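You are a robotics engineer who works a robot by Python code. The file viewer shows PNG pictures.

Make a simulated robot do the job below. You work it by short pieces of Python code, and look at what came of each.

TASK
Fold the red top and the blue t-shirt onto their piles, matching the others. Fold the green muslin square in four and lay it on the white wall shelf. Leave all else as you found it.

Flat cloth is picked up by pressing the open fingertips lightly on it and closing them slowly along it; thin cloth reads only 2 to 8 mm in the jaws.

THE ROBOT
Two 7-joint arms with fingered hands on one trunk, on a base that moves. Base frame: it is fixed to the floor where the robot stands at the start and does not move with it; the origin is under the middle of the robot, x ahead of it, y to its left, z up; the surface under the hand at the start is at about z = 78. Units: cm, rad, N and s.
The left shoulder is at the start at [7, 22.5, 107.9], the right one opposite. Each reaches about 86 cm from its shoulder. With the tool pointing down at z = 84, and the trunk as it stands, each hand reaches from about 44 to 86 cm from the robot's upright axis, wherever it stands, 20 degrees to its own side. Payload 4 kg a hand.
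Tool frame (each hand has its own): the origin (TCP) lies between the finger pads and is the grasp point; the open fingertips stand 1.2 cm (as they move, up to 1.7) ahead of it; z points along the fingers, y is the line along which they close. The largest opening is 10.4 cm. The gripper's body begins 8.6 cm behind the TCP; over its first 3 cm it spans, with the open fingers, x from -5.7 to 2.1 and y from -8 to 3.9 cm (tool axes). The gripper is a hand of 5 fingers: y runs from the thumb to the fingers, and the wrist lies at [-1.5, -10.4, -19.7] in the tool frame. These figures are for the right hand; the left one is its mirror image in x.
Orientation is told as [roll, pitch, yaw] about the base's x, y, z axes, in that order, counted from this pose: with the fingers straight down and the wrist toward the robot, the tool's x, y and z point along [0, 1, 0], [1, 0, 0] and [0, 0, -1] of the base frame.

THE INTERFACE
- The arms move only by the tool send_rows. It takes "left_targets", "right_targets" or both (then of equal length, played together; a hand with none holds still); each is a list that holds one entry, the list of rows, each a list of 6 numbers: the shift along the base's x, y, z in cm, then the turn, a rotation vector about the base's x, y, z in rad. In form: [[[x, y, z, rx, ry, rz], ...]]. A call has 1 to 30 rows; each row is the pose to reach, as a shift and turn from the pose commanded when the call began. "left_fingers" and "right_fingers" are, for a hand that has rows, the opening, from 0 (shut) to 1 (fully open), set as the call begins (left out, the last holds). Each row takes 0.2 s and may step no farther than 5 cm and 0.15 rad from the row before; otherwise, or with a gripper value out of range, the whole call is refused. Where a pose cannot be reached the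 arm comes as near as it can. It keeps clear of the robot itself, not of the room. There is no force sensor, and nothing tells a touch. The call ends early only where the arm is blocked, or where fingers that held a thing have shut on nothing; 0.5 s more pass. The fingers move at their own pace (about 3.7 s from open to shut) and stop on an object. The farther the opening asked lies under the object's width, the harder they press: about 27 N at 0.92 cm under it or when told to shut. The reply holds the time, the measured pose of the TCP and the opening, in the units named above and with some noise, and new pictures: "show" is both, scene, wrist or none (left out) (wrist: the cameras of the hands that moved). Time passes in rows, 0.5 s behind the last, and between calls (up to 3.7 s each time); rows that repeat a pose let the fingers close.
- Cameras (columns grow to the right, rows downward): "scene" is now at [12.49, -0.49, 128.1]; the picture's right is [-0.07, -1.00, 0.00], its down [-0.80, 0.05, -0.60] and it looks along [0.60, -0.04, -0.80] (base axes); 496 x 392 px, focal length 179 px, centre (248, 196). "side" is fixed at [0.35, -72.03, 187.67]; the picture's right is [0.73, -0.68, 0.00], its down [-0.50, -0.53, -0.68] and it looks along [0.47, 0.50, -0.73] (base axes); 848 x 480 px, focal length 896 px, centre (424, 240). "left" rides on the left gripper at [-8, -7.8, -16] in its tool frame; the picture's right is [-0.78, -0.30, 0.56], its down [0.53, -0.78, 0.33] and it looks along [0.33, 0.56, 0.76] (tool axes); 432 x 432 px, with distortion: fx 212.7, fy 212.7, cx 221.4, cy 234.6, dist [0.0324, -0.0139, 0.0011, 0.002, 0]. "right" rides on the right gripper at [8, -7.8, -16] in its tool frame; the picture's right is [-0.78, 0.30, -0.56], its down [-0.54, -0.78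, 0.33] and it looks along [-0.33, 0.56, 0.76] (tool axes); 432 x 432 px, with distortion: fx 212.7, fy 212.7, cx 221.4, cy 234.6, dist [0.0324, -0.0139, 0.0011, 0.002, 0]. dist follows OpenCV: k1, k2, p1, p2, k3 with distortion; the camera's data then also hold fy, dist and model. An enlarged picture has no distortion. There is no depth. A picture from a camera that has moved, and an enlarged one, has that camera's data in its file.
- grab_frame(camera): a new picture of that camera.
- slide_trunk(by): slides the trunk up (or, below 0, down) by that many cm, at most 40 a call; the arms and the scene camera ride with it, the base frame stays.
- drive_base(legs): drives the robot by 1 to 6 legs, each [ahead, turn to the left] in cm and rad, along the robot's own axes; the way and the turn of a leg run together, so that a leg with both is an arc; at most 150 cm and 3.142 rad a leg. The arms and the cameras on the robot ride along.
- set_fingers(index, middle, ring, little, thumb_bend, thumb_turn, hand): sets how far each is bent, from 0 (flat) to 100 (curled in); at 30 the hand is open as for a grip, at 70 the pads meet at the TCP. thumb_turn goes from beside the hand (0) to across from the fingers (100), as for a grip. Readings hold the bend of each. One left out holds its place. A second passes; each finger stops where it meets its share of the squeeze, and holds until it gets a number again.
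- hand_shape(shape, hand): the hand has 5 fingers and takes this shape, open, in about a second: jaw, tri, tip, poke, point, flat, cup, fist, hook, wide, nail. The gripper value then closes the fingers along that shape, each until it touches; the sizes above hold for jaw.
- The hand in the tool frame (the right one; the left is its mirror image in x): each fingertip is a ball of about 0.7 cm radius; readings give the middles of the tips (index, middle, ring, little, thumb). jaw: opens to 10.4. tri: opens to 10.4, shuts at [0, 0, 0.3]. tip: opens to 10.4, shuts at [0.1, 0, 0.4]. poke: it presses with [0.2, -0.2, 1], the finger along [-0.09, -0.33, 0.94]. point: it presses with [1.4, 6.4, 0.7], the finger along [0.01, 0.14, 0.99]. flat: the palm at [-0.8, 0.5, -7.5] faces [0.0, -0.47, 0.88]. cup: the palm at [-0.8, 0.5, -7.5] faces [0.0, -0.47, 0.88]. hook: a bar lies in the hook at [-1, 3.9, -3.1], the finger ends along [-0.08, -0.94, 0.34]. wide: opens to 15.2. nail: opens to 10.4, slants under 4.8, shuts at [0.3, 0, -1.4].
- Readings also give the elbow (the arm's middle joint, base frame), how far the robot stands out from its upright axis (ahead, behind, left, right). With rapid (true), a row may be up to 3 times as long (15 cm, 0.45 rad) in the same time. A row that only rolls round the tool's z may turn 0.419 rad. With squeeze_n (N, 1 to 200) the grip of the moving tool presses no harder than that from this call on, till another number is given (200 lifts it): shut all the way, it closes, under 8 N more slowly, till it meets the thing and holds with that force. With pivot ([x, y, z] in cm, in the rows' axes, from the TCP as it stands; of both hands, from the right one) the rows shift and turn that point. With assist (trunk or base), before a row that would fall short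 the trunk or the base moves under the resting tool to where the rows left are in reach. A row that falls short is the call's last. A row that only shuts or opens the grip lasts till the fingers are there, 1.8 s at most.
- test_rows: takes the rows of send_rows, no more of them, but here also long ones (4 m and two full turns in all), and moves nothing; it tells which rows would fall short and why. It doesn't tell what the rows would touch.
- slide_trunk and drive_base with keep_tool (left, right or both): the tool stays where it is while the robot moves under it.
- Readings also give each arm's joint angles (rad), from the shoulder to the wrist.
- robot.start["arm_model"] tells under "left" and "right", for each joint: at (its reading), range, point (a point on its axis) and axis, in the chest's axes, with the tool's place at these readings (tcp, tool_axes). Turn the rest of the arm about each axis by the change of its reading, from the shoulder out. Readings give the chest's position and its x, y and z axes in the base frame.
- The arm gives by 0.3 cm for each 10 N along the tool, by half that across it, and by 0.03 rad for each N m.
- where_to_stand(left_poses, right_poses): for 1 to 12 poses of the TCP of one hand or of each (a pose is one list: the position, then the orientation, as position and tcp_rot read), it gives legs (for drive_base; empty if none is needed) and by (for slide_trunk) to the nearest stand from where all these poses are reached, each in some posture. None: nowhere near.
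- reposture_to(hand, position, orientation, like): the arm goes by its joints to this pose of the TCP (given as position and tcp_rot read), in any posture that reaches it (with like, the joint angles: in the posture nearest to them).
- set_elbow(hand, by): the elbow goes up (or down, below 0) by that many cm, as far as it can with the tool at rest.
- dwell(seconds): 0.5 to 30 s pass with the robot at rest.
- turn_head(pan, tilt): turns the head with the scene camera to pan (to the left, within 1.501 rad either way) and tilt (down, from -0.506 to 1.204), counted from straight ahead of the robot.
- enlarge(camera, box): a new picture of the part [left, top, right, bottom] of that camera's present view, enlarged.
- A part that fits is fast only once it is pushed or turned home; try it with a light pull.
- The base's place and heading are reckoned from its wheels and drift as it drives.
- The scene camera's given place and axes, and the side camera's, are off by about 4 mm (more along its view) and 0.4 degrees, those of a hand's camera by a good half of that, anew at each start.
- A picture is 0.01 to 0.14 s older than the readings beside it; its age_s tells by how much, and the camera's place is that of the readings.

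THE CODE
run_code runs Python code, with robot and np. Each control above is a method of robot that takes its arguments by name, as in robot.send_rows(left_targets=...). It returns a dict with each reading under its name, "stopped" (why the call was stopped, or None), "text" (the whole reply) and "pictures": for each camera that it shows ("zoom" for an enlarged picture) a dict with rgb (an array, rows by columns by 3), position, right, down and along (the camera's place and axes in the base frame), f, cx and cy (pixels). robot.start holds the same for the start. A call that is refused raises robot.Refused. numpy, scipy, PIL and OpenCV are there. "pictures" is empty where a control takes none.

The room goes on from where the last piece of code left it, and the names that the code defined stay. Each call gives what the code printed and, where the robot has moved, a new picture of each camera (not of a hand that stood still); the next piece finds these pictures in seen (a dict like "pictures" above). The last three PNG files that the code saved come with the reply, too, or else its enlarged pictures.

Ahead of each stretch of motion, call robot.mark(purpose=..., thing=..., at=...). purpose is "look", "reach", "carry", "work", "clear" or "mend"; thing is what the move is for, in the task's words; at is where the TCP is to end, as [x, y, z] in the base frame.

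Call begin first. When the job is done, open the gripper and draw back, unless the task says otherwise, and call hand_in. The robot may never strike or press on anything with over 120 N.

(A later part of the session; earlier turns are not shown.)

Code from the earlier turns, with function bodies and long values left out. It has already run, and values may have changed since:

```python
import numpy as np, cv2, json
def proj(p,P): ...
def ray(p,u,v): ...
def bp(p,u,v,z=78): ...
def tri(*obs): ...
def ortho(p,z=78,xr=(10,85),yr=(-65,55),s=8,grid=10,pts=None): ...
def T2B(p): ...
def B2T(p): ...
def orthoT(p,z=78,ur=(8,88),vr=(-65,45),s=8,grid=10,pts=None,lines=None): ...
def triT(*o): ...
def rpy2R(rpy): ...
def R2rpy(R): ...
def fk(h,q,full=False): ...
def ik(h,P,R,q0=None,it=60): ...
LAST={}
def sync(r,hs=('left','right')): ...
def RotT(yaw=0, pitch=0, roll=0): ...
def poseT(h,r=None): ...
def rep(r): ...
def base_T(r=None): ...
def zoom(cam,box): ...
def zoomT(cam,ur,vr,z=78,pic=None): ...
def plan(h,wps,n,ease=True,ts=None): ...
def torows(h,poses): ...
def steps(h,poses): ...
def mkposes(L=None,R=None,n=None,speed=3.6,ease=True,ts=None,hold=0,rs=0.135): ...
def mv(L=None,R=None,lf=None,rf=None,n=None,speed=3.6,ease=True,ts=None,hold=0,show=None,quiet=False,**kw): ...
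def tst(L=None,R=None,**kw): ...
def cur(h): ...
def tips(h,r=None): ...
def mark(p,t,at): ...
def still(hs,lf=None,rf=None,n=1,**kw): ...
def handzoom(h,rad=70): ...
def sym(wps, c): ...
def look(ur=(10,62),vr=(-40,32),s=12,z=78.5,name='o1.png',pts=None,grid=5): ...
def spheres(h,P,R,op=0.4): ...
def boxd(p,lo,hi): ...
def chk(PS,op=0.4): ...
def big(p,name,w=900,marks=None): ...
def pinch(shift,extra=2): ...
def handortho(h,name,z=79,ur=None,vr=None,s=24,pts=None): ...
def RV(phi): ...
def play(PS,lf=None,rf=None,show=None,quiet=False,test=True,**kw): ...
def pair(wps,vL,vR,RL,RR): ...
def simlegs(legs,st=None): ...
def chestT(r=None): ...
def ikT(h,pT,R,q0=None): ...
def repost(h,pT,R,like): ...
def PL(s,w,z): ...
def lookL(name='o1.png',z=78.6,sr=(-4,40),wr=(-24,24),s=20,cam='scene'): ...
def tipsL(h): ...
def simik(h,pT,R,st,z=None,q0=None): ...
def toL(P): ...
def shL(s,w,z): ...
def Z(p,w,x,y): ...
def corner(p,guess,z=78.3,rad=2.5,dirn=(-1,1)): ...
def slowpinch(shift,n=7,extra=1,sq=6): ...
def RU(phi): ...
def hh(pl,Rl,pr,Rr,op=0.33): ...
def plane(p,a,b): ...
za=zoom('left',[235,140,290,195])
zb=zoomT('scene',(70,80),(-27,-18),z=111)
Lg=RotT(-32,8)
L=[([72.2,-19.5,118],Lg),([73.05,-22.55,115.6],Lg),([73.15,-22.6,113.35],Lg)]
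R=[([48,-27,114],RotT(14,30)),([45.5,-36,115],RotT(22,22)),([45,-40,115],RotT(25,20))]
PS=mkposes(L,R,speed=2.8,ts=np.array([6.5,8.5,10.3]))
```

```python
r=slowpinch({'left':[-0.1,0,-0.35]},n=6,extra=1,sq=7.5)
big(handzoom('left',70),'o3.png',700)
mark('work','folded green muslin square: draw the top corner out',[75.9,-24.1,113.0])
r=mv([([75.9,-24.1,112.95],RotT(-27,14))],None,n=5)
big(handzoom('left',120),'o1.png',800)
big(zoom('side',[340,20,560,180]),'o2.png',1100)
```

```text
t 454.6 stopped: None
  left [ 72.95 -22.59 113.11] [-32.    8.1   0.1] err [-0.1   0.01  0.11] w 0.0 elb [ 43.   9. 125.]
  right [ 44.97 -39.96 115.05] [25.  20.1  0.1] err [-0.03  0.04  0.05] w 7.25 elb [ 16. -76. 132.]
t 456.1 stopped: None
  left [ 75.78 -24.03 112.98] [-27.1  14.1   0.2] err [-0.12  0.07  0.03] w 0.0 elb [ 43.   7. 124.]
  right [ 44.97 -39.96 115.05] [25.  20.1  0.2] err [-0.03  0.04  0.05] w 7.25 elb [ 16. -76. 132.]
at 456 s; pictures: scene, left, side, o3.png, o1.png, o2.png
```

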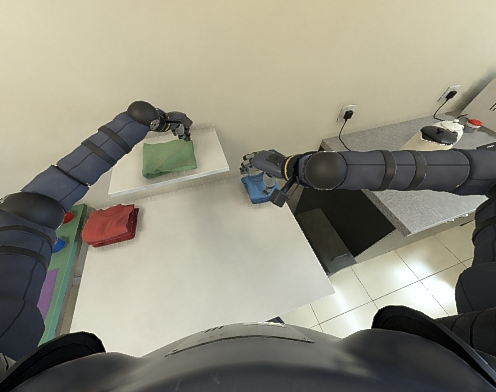

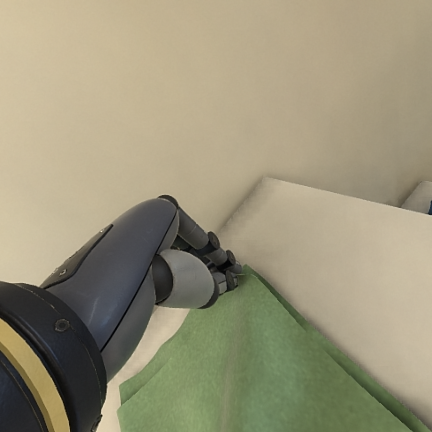

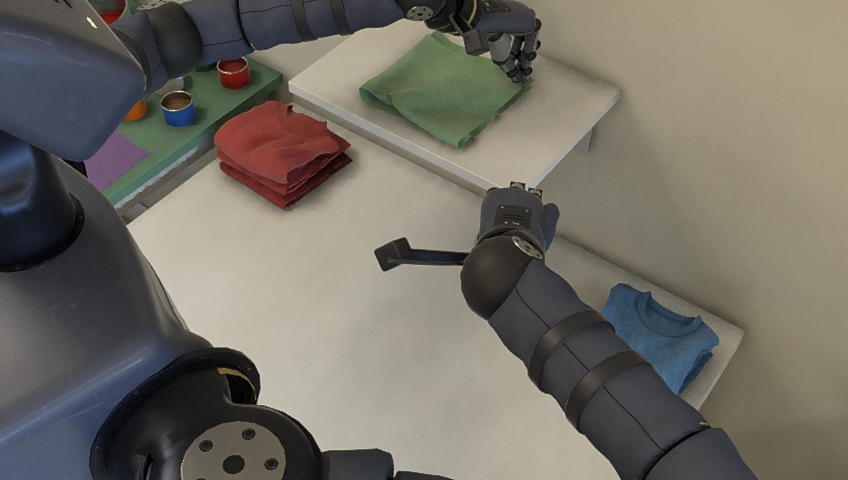

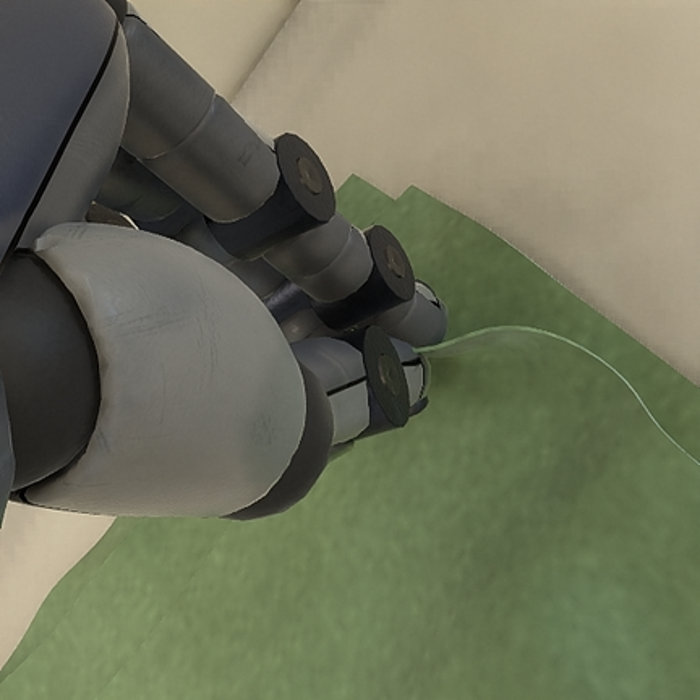

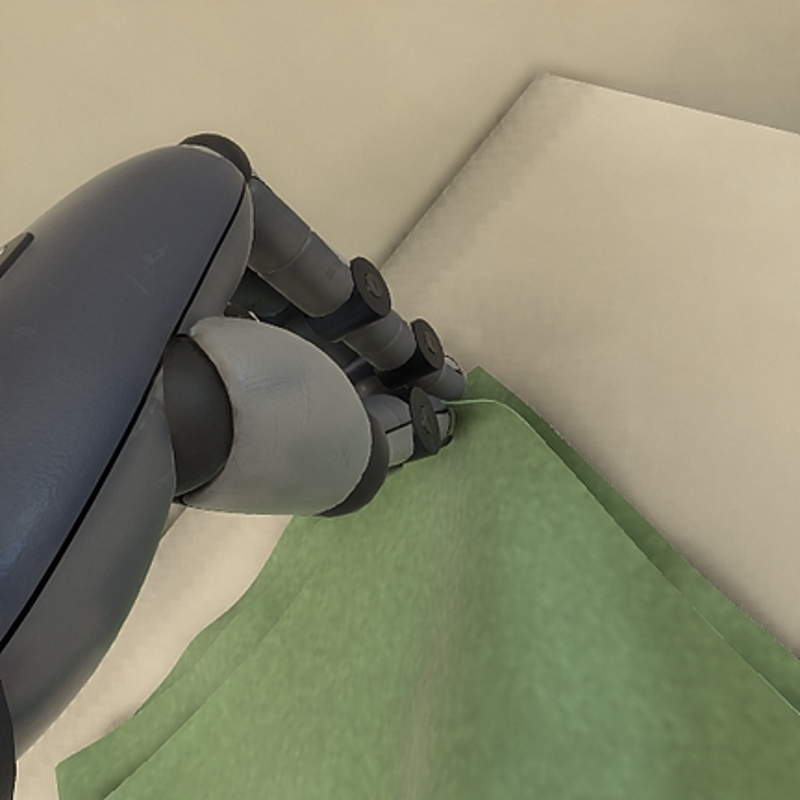

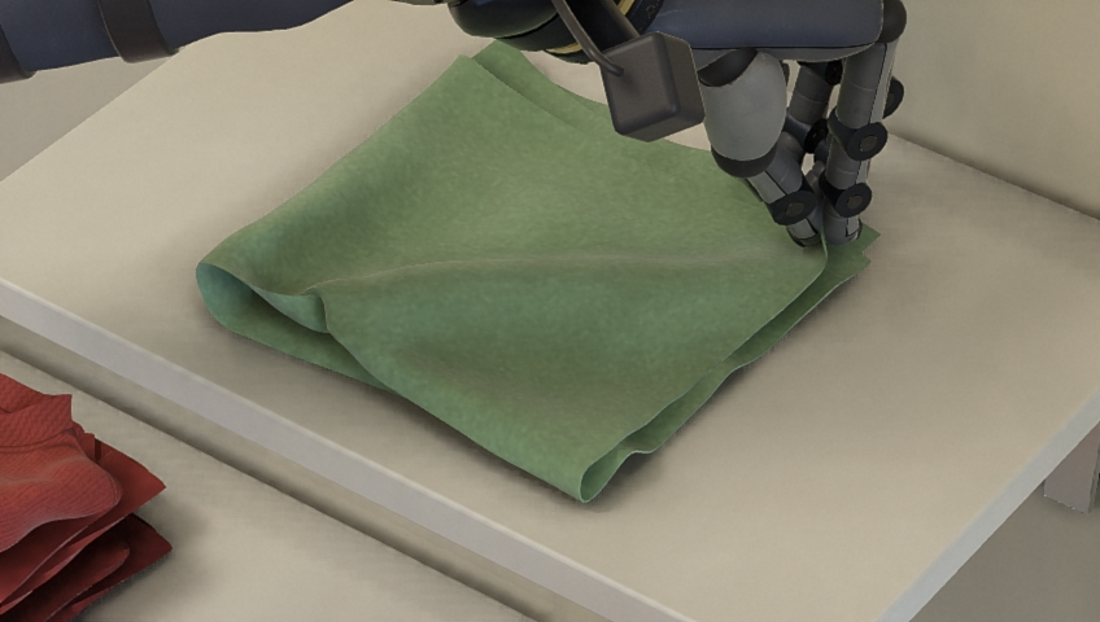

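```python
for y,p,op in ((-15,25,0.16),(-10,28,0.16),(-5,30,0.16),(-10,28,0.2)):
    Rr=RotT(y,p);g=0.7+5.2*op;th=B2T(Rr@np.array([0,-g,0.3]))
    P=np.array([76.2,-24.3,112.25])-th;print(y,p,op,P.round(2),end=' ');chk({'left':[(T2B(P),Rr)]},op)
print(tips('left'))
```

```text
-15 25 0.16 [ 77.42 -24.63 113.17] clear: hands 15.1 shelf 0.2 table(body) 35.5 wall 2.2
-10 28 0.16 [ 77.39 -24.51 113.23] clear: hands 14.2 shelf 0.2 table(body) 35.4 wall 2.8
-5 30 0.16 [ 77.37 -24.4  113.28] clear: hands 13.7 shelf 0.2 table(body) 35.2 wall 3.3
-10 28 0.2 [ 77.57 -24.54 113.33] clear: hands 14.2 shelf 0.2 table(body) 35.4 wall 2.5
[[ 75.83 -24.72 112.64]
 [ 76.35 -23.18 112.77]
 [ 77.02 -21.66 112.99]
 [ 77.59 -20.22 114.13]
 [ 75.64 -23.79 112.6 ]]
at 456 s; pictures: none, as the robot has not moved
```

```python
def thumbpose(T,y,p,op):
    Rr=RotT(y,p);g=0.7+5.2*op;return (np.array(T)-B2T(Rr@np.array([0,-g,0.3])),Rr)
L=[thumbpose([75.75,-23.9,112.6],-18,22,0.17),thumbpose([76.55,-24.4,112.5],-9,29,0.17),thumbpose([76.55,-24.4,112.05],-9,29,0.17)]
PS=mkposes(L,None,n=9,ease=False,ts=np.array([4,7,9]),hold=2);chk(PS,0.17)
mark('work','folded green muslin square: press the top corner flat',L[-1][0])
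r=play(PS,lf=0.17,squeeze_n=12);print(tips('left'))
big(zoom('side',[450,30,560,120]),'o3.png',800)
mark('clear','folded green muslin square',[66,-14,121])
c=cur('left')
r=mv([(c+[-0.2,0,2.2],None),([72,-20,119],RotT(-18,20)),([66,-14,121],RotT(-25,14))],None,lf=0.3,speed=2.8)
big(zoom('left',[170,130,400,360]),'o1.png',900)
big(zoom('side',[340,20,560,180]),'o2.png',1100)
```

```text
clear: hands 14.2 shelf 0.0 table(body) 35.1 wall 2.2
t 458.8 stopped: None
  left [ 77.66 -24.53 113.15] [-9.  28.9  0.1] err [-0.11  0.06  0.07] w 1.93 elb [ 43.   6. 121.]
  right [ 44.99 -39.98 115.05] [25.  20.1  0.1] err [-0.01  0.02  0.05] w 7.25 elb [ 16. -76. 132.]
[[ 79.15 -25.37 113.51]
 [ 79.44 -23.75 113.56]
 [ 79.58 -22.01 113.94]
 [ 79.34 -20.44 115.03]
 [ 76.39 -24.35 112.17]]
t 461.3 stopped: None
  left [ 65.91 -13.97 121.04] [-25.  14.   0.] err [-0.09  0.03  0.04] w 3.08 elb [ 38.  19. 127.]
  right [ 44.99 -39.98 115.05] [25.  20.1  0.2] err [-0.01  0.02  0.05] w 7.25 elb [ 16. -76. 132.]
at 461 s; pictures: scene, left, side, o3.png, o1.png, o2.png
```

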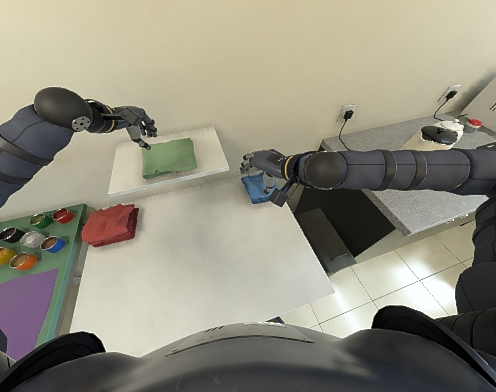

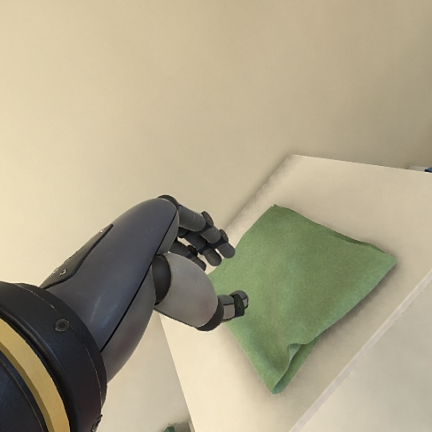

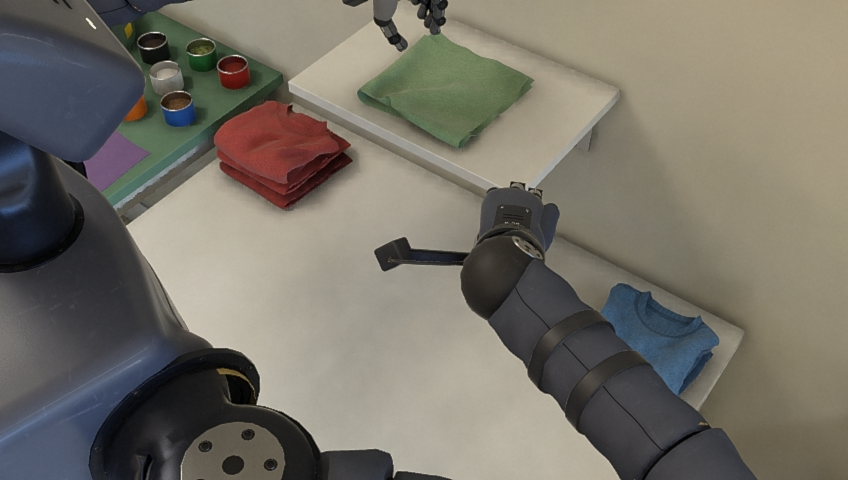

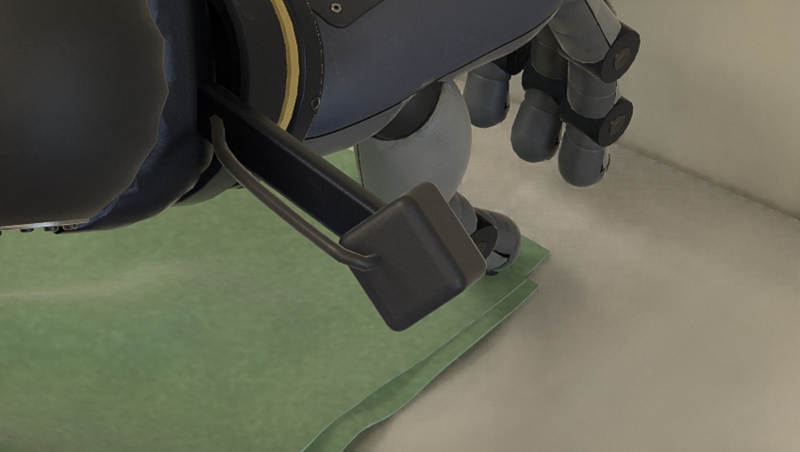

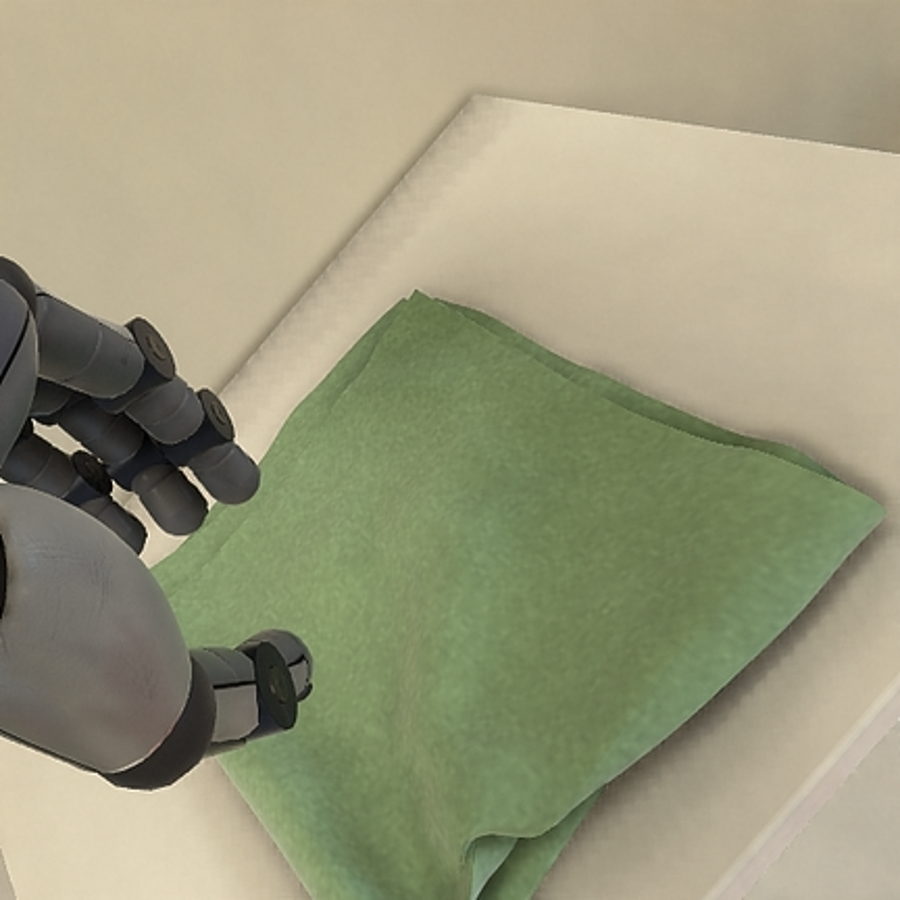

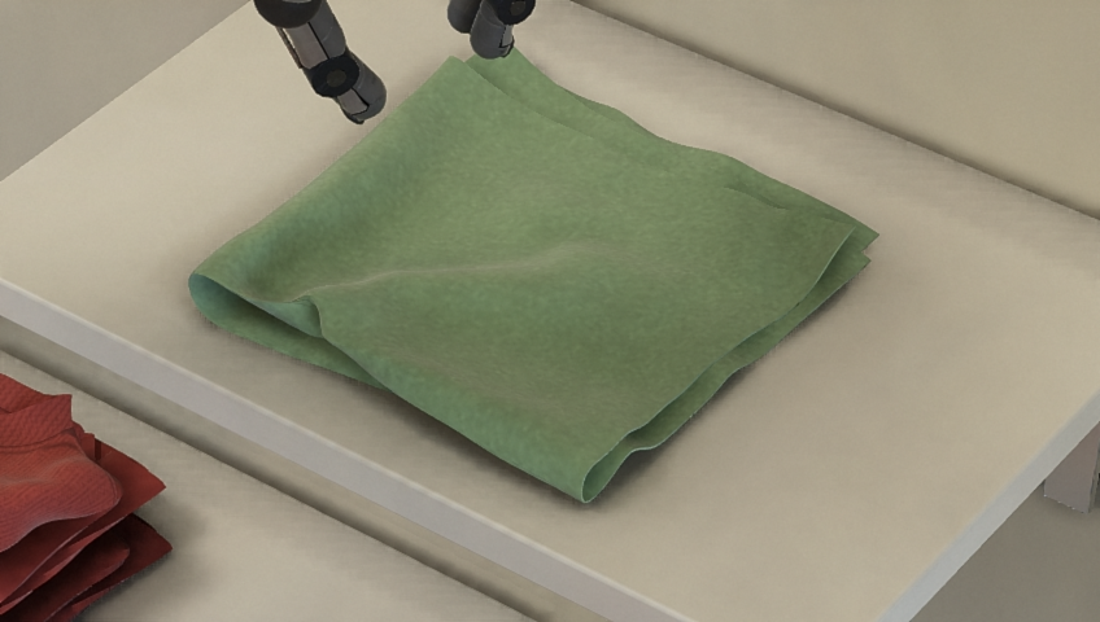

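```python
zs=zoomT('scene',(56,82),(-30,-3),z=111);orthoT(zs,z=111.6,ur=(55,83),vr=(-30,-2),s=30,grid=5).save('o1.png')
zr=zoom('right',[95,70,235,185]);big(zr,'o2.png',1000)
big(zs,'o3.png',1000)
```

```text
at 461 s; pictures: o1.png, o2.png, o3.png
```

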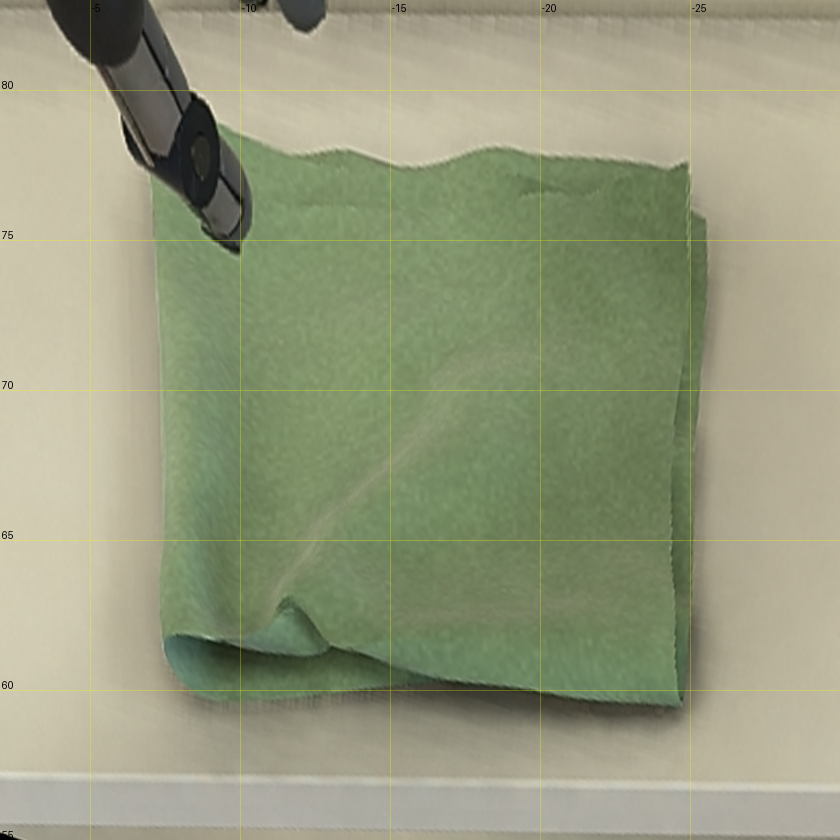

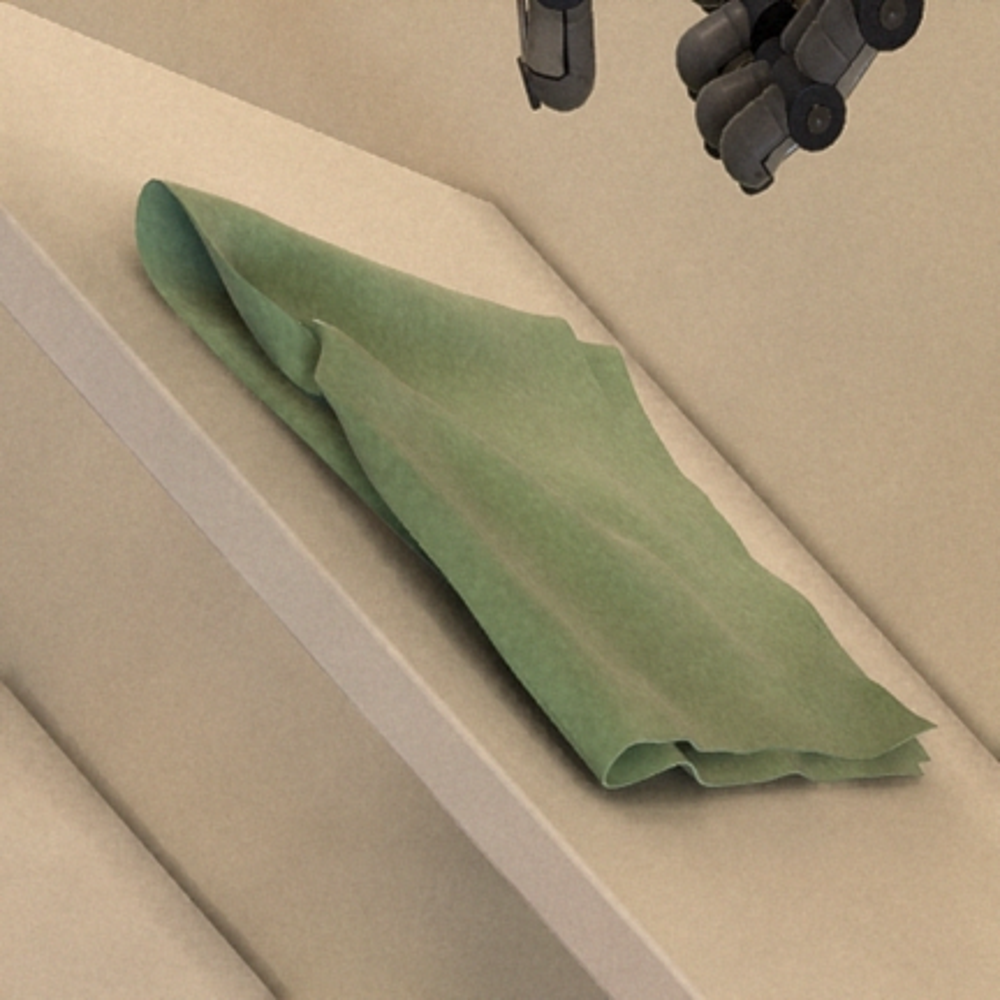

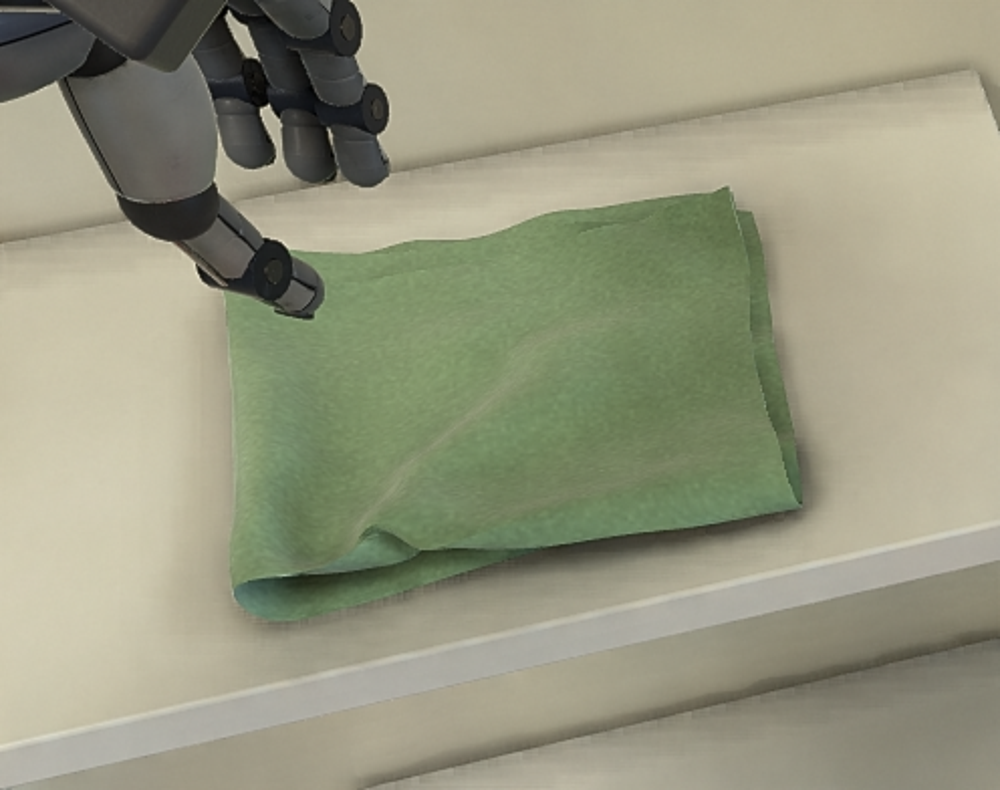

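```python
print(triT(Z(zr,1000,165,185),Z(zs,1000,248,580)),triT(Z(zr,1000,316,320),Z(zs,1000,372,530)),triT(Z(zr,1000,937,725),Z(zs,1000,728,186)))
```

```text
(array([ 59.83,  -8.66, 113.41]), [0.01, 0.01]) (array([ 61.16, -12.19, 113.23]), [0.1, 0.1]) (array([ 75.74, -25.06, 112.95]), [0.15, 0.15])
at 461 s; pictures: none, as the robot has not moved
```

```python
L=[([55,-6,122],RotT(-25,14)),([44,6,119],RotT(-22,14))]
PS=mkposes(L,None,speed=3.2);PS['right']=plan('right',[([38,-50,116],RotT(20,16))],len(PS['left']));chk(PS,1.0)
mark('clear','folded green muslin square',[44,6,119])
r=play(PS,lf=1,rf=1)
big(robot.grab_frame(camera='side')['pictures']['side'],'o1.png',1500)
big(robot.grab_frame(camera='scene')['pictures']['scene'],'o2.png',1300)
big(robot.start['pictures']['side'],'o3.png',1500)
```

```text
clear: hands 22.8 shelf 7.5 table(body) 36.8 wall 10.9
t 464.2 stopped: None
  left [ 44.06   6.19 119.07] [-22.   13.9  -0.3] err [0.06 0.19 0.07] w 10.37 elb [  4.  27. 145.]
  right [ 38.   -49.99 116.03] [20.  16.  -0.1] err [-0.    0.01  0.03] w 9.64 elb [  3. -80. 134.]
at 465 s; pictures: scene, right, left, side, o1.png, o2.png, o3.png
```

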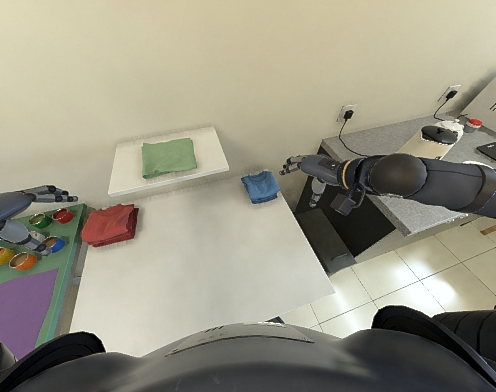

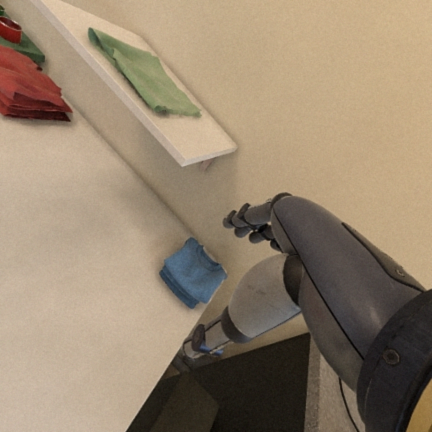

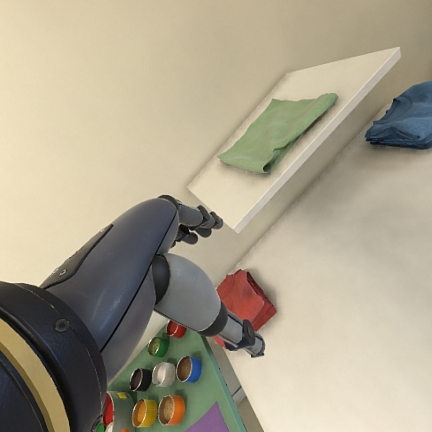

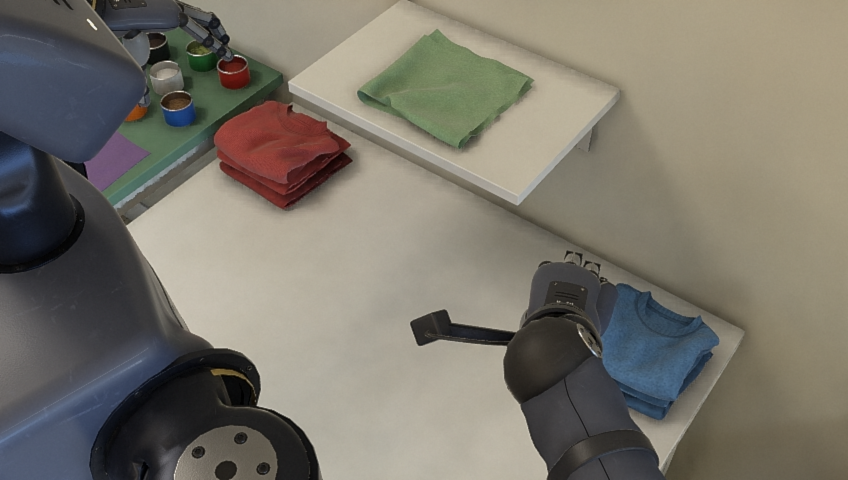

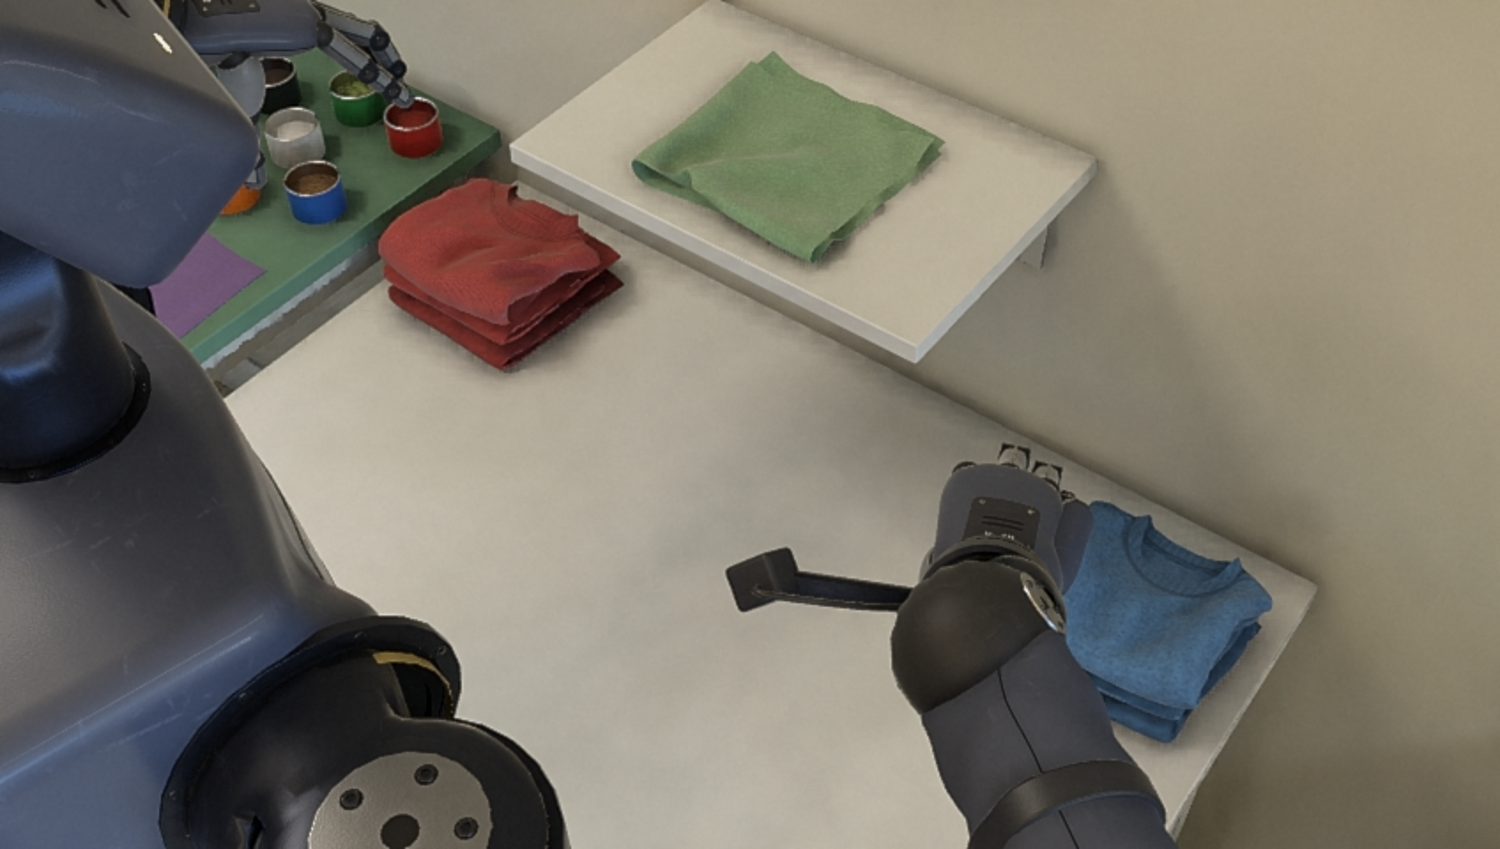

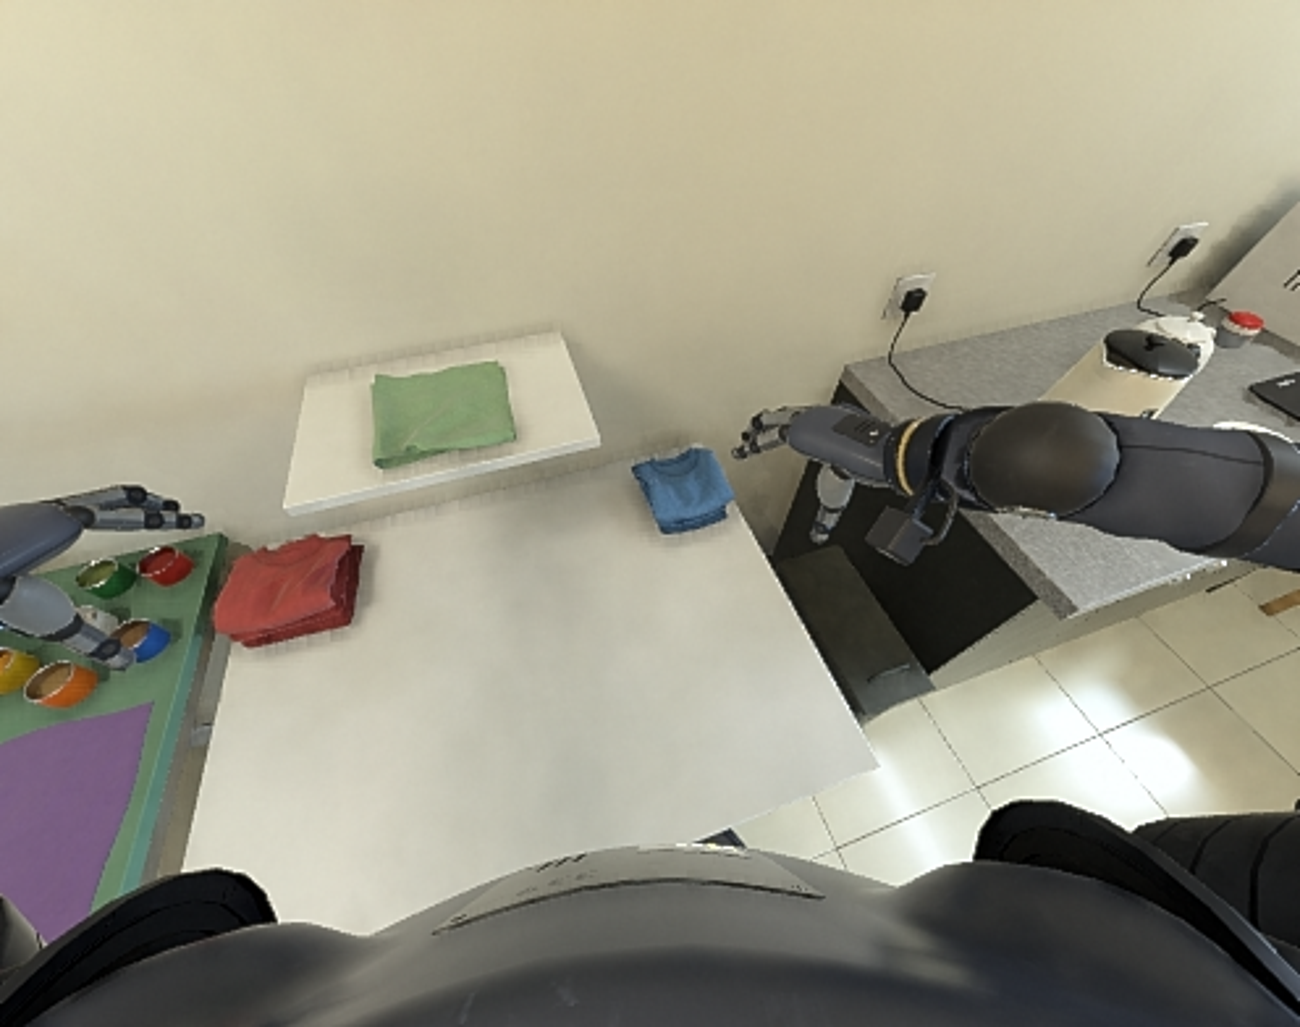

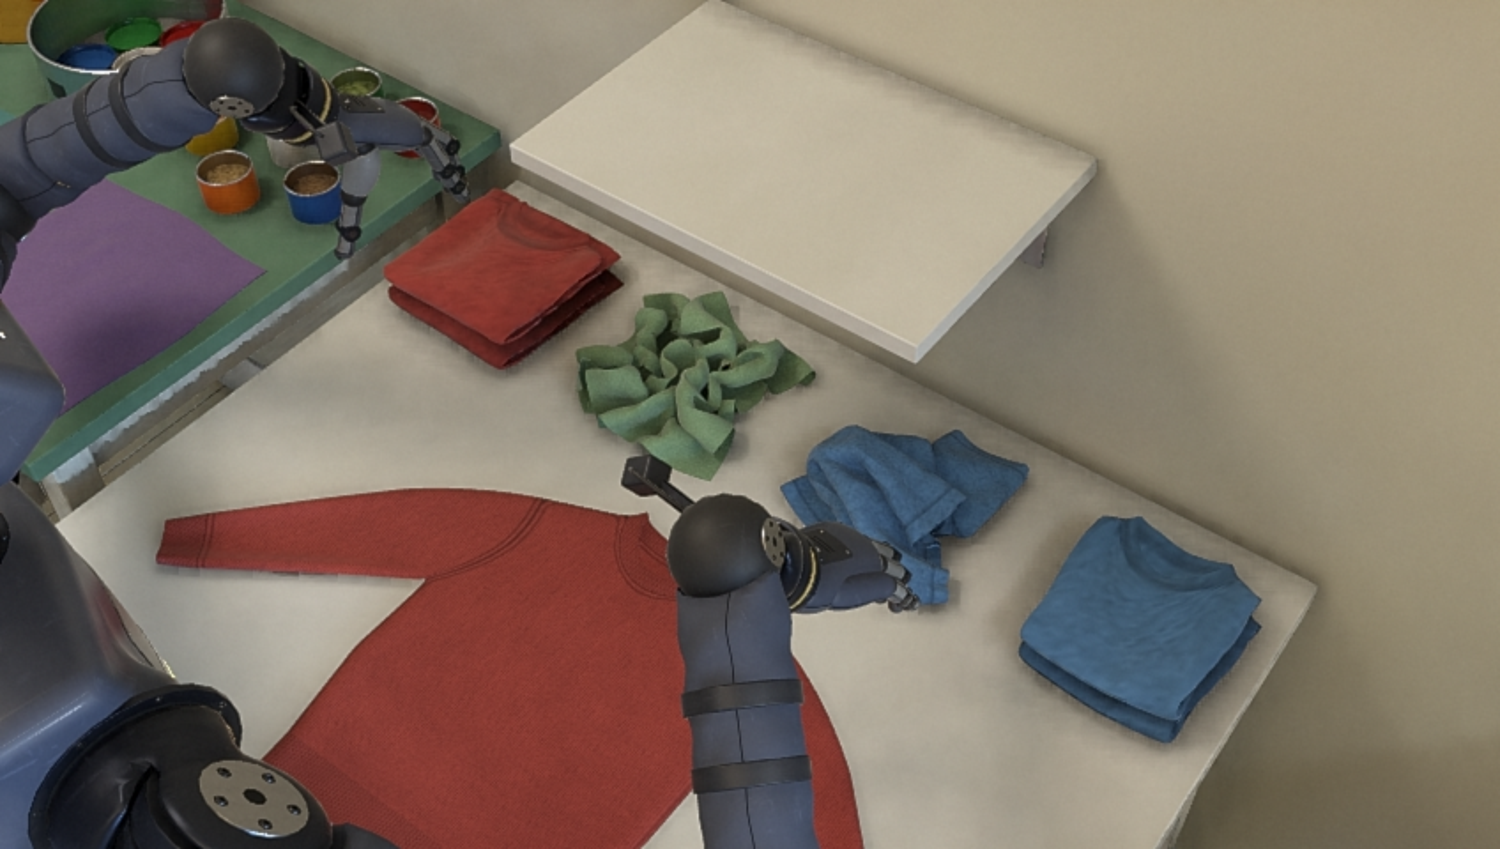

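```python
big(zoom('side',[200,85,370,225]),'o1.png',900)
big(zoom('scene',[228,158,295,215]),'o2.png',800)
big(zoom('scene',[70,190,150,258]),'o3.png',800)
```

```text
at 467 s; pictures: o1.png, o2.png, o3.png
```

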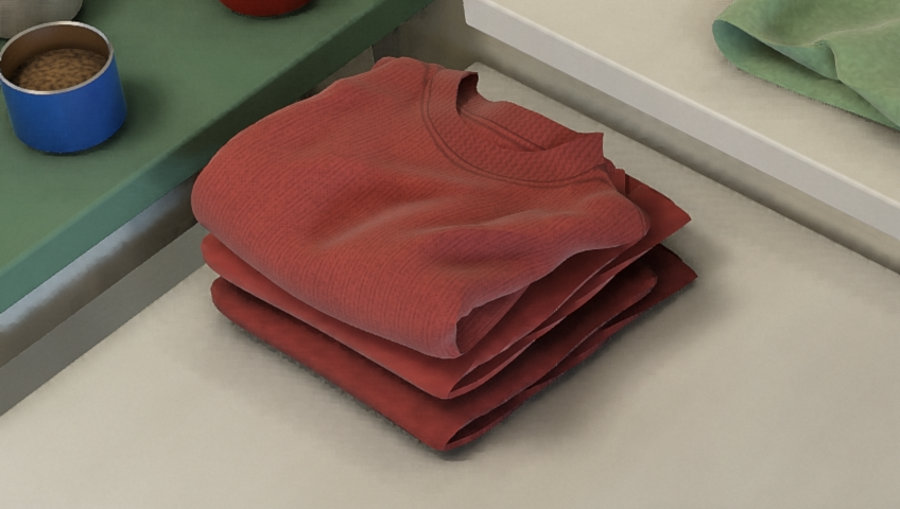

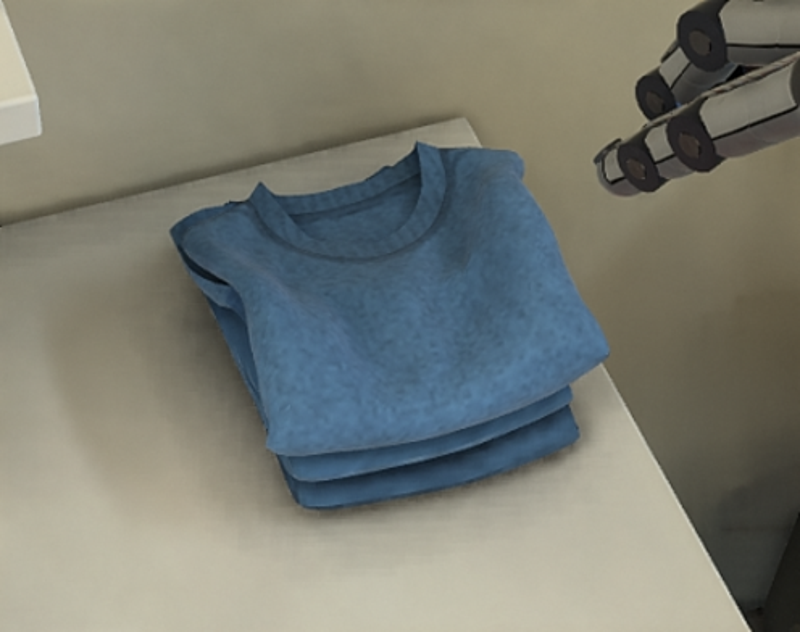

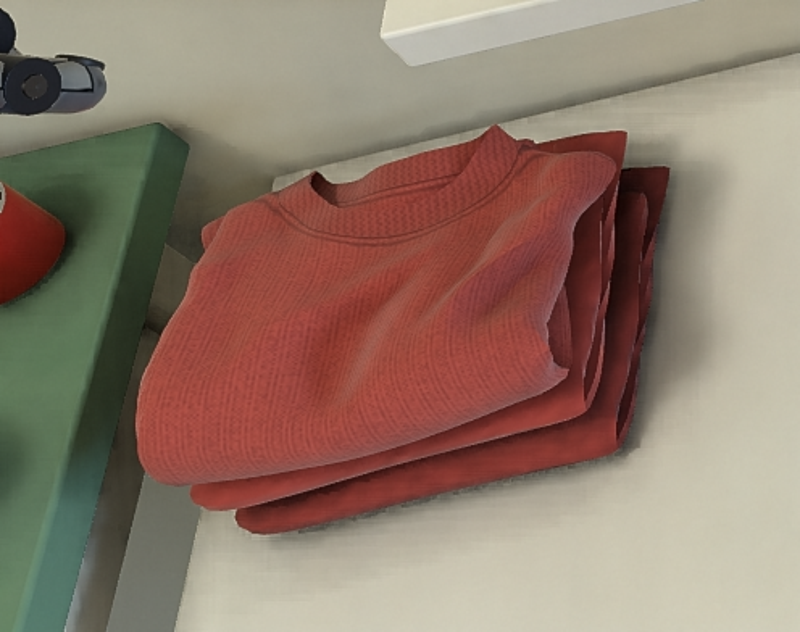

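Request:
hand_in()

```text
Handed in.
```

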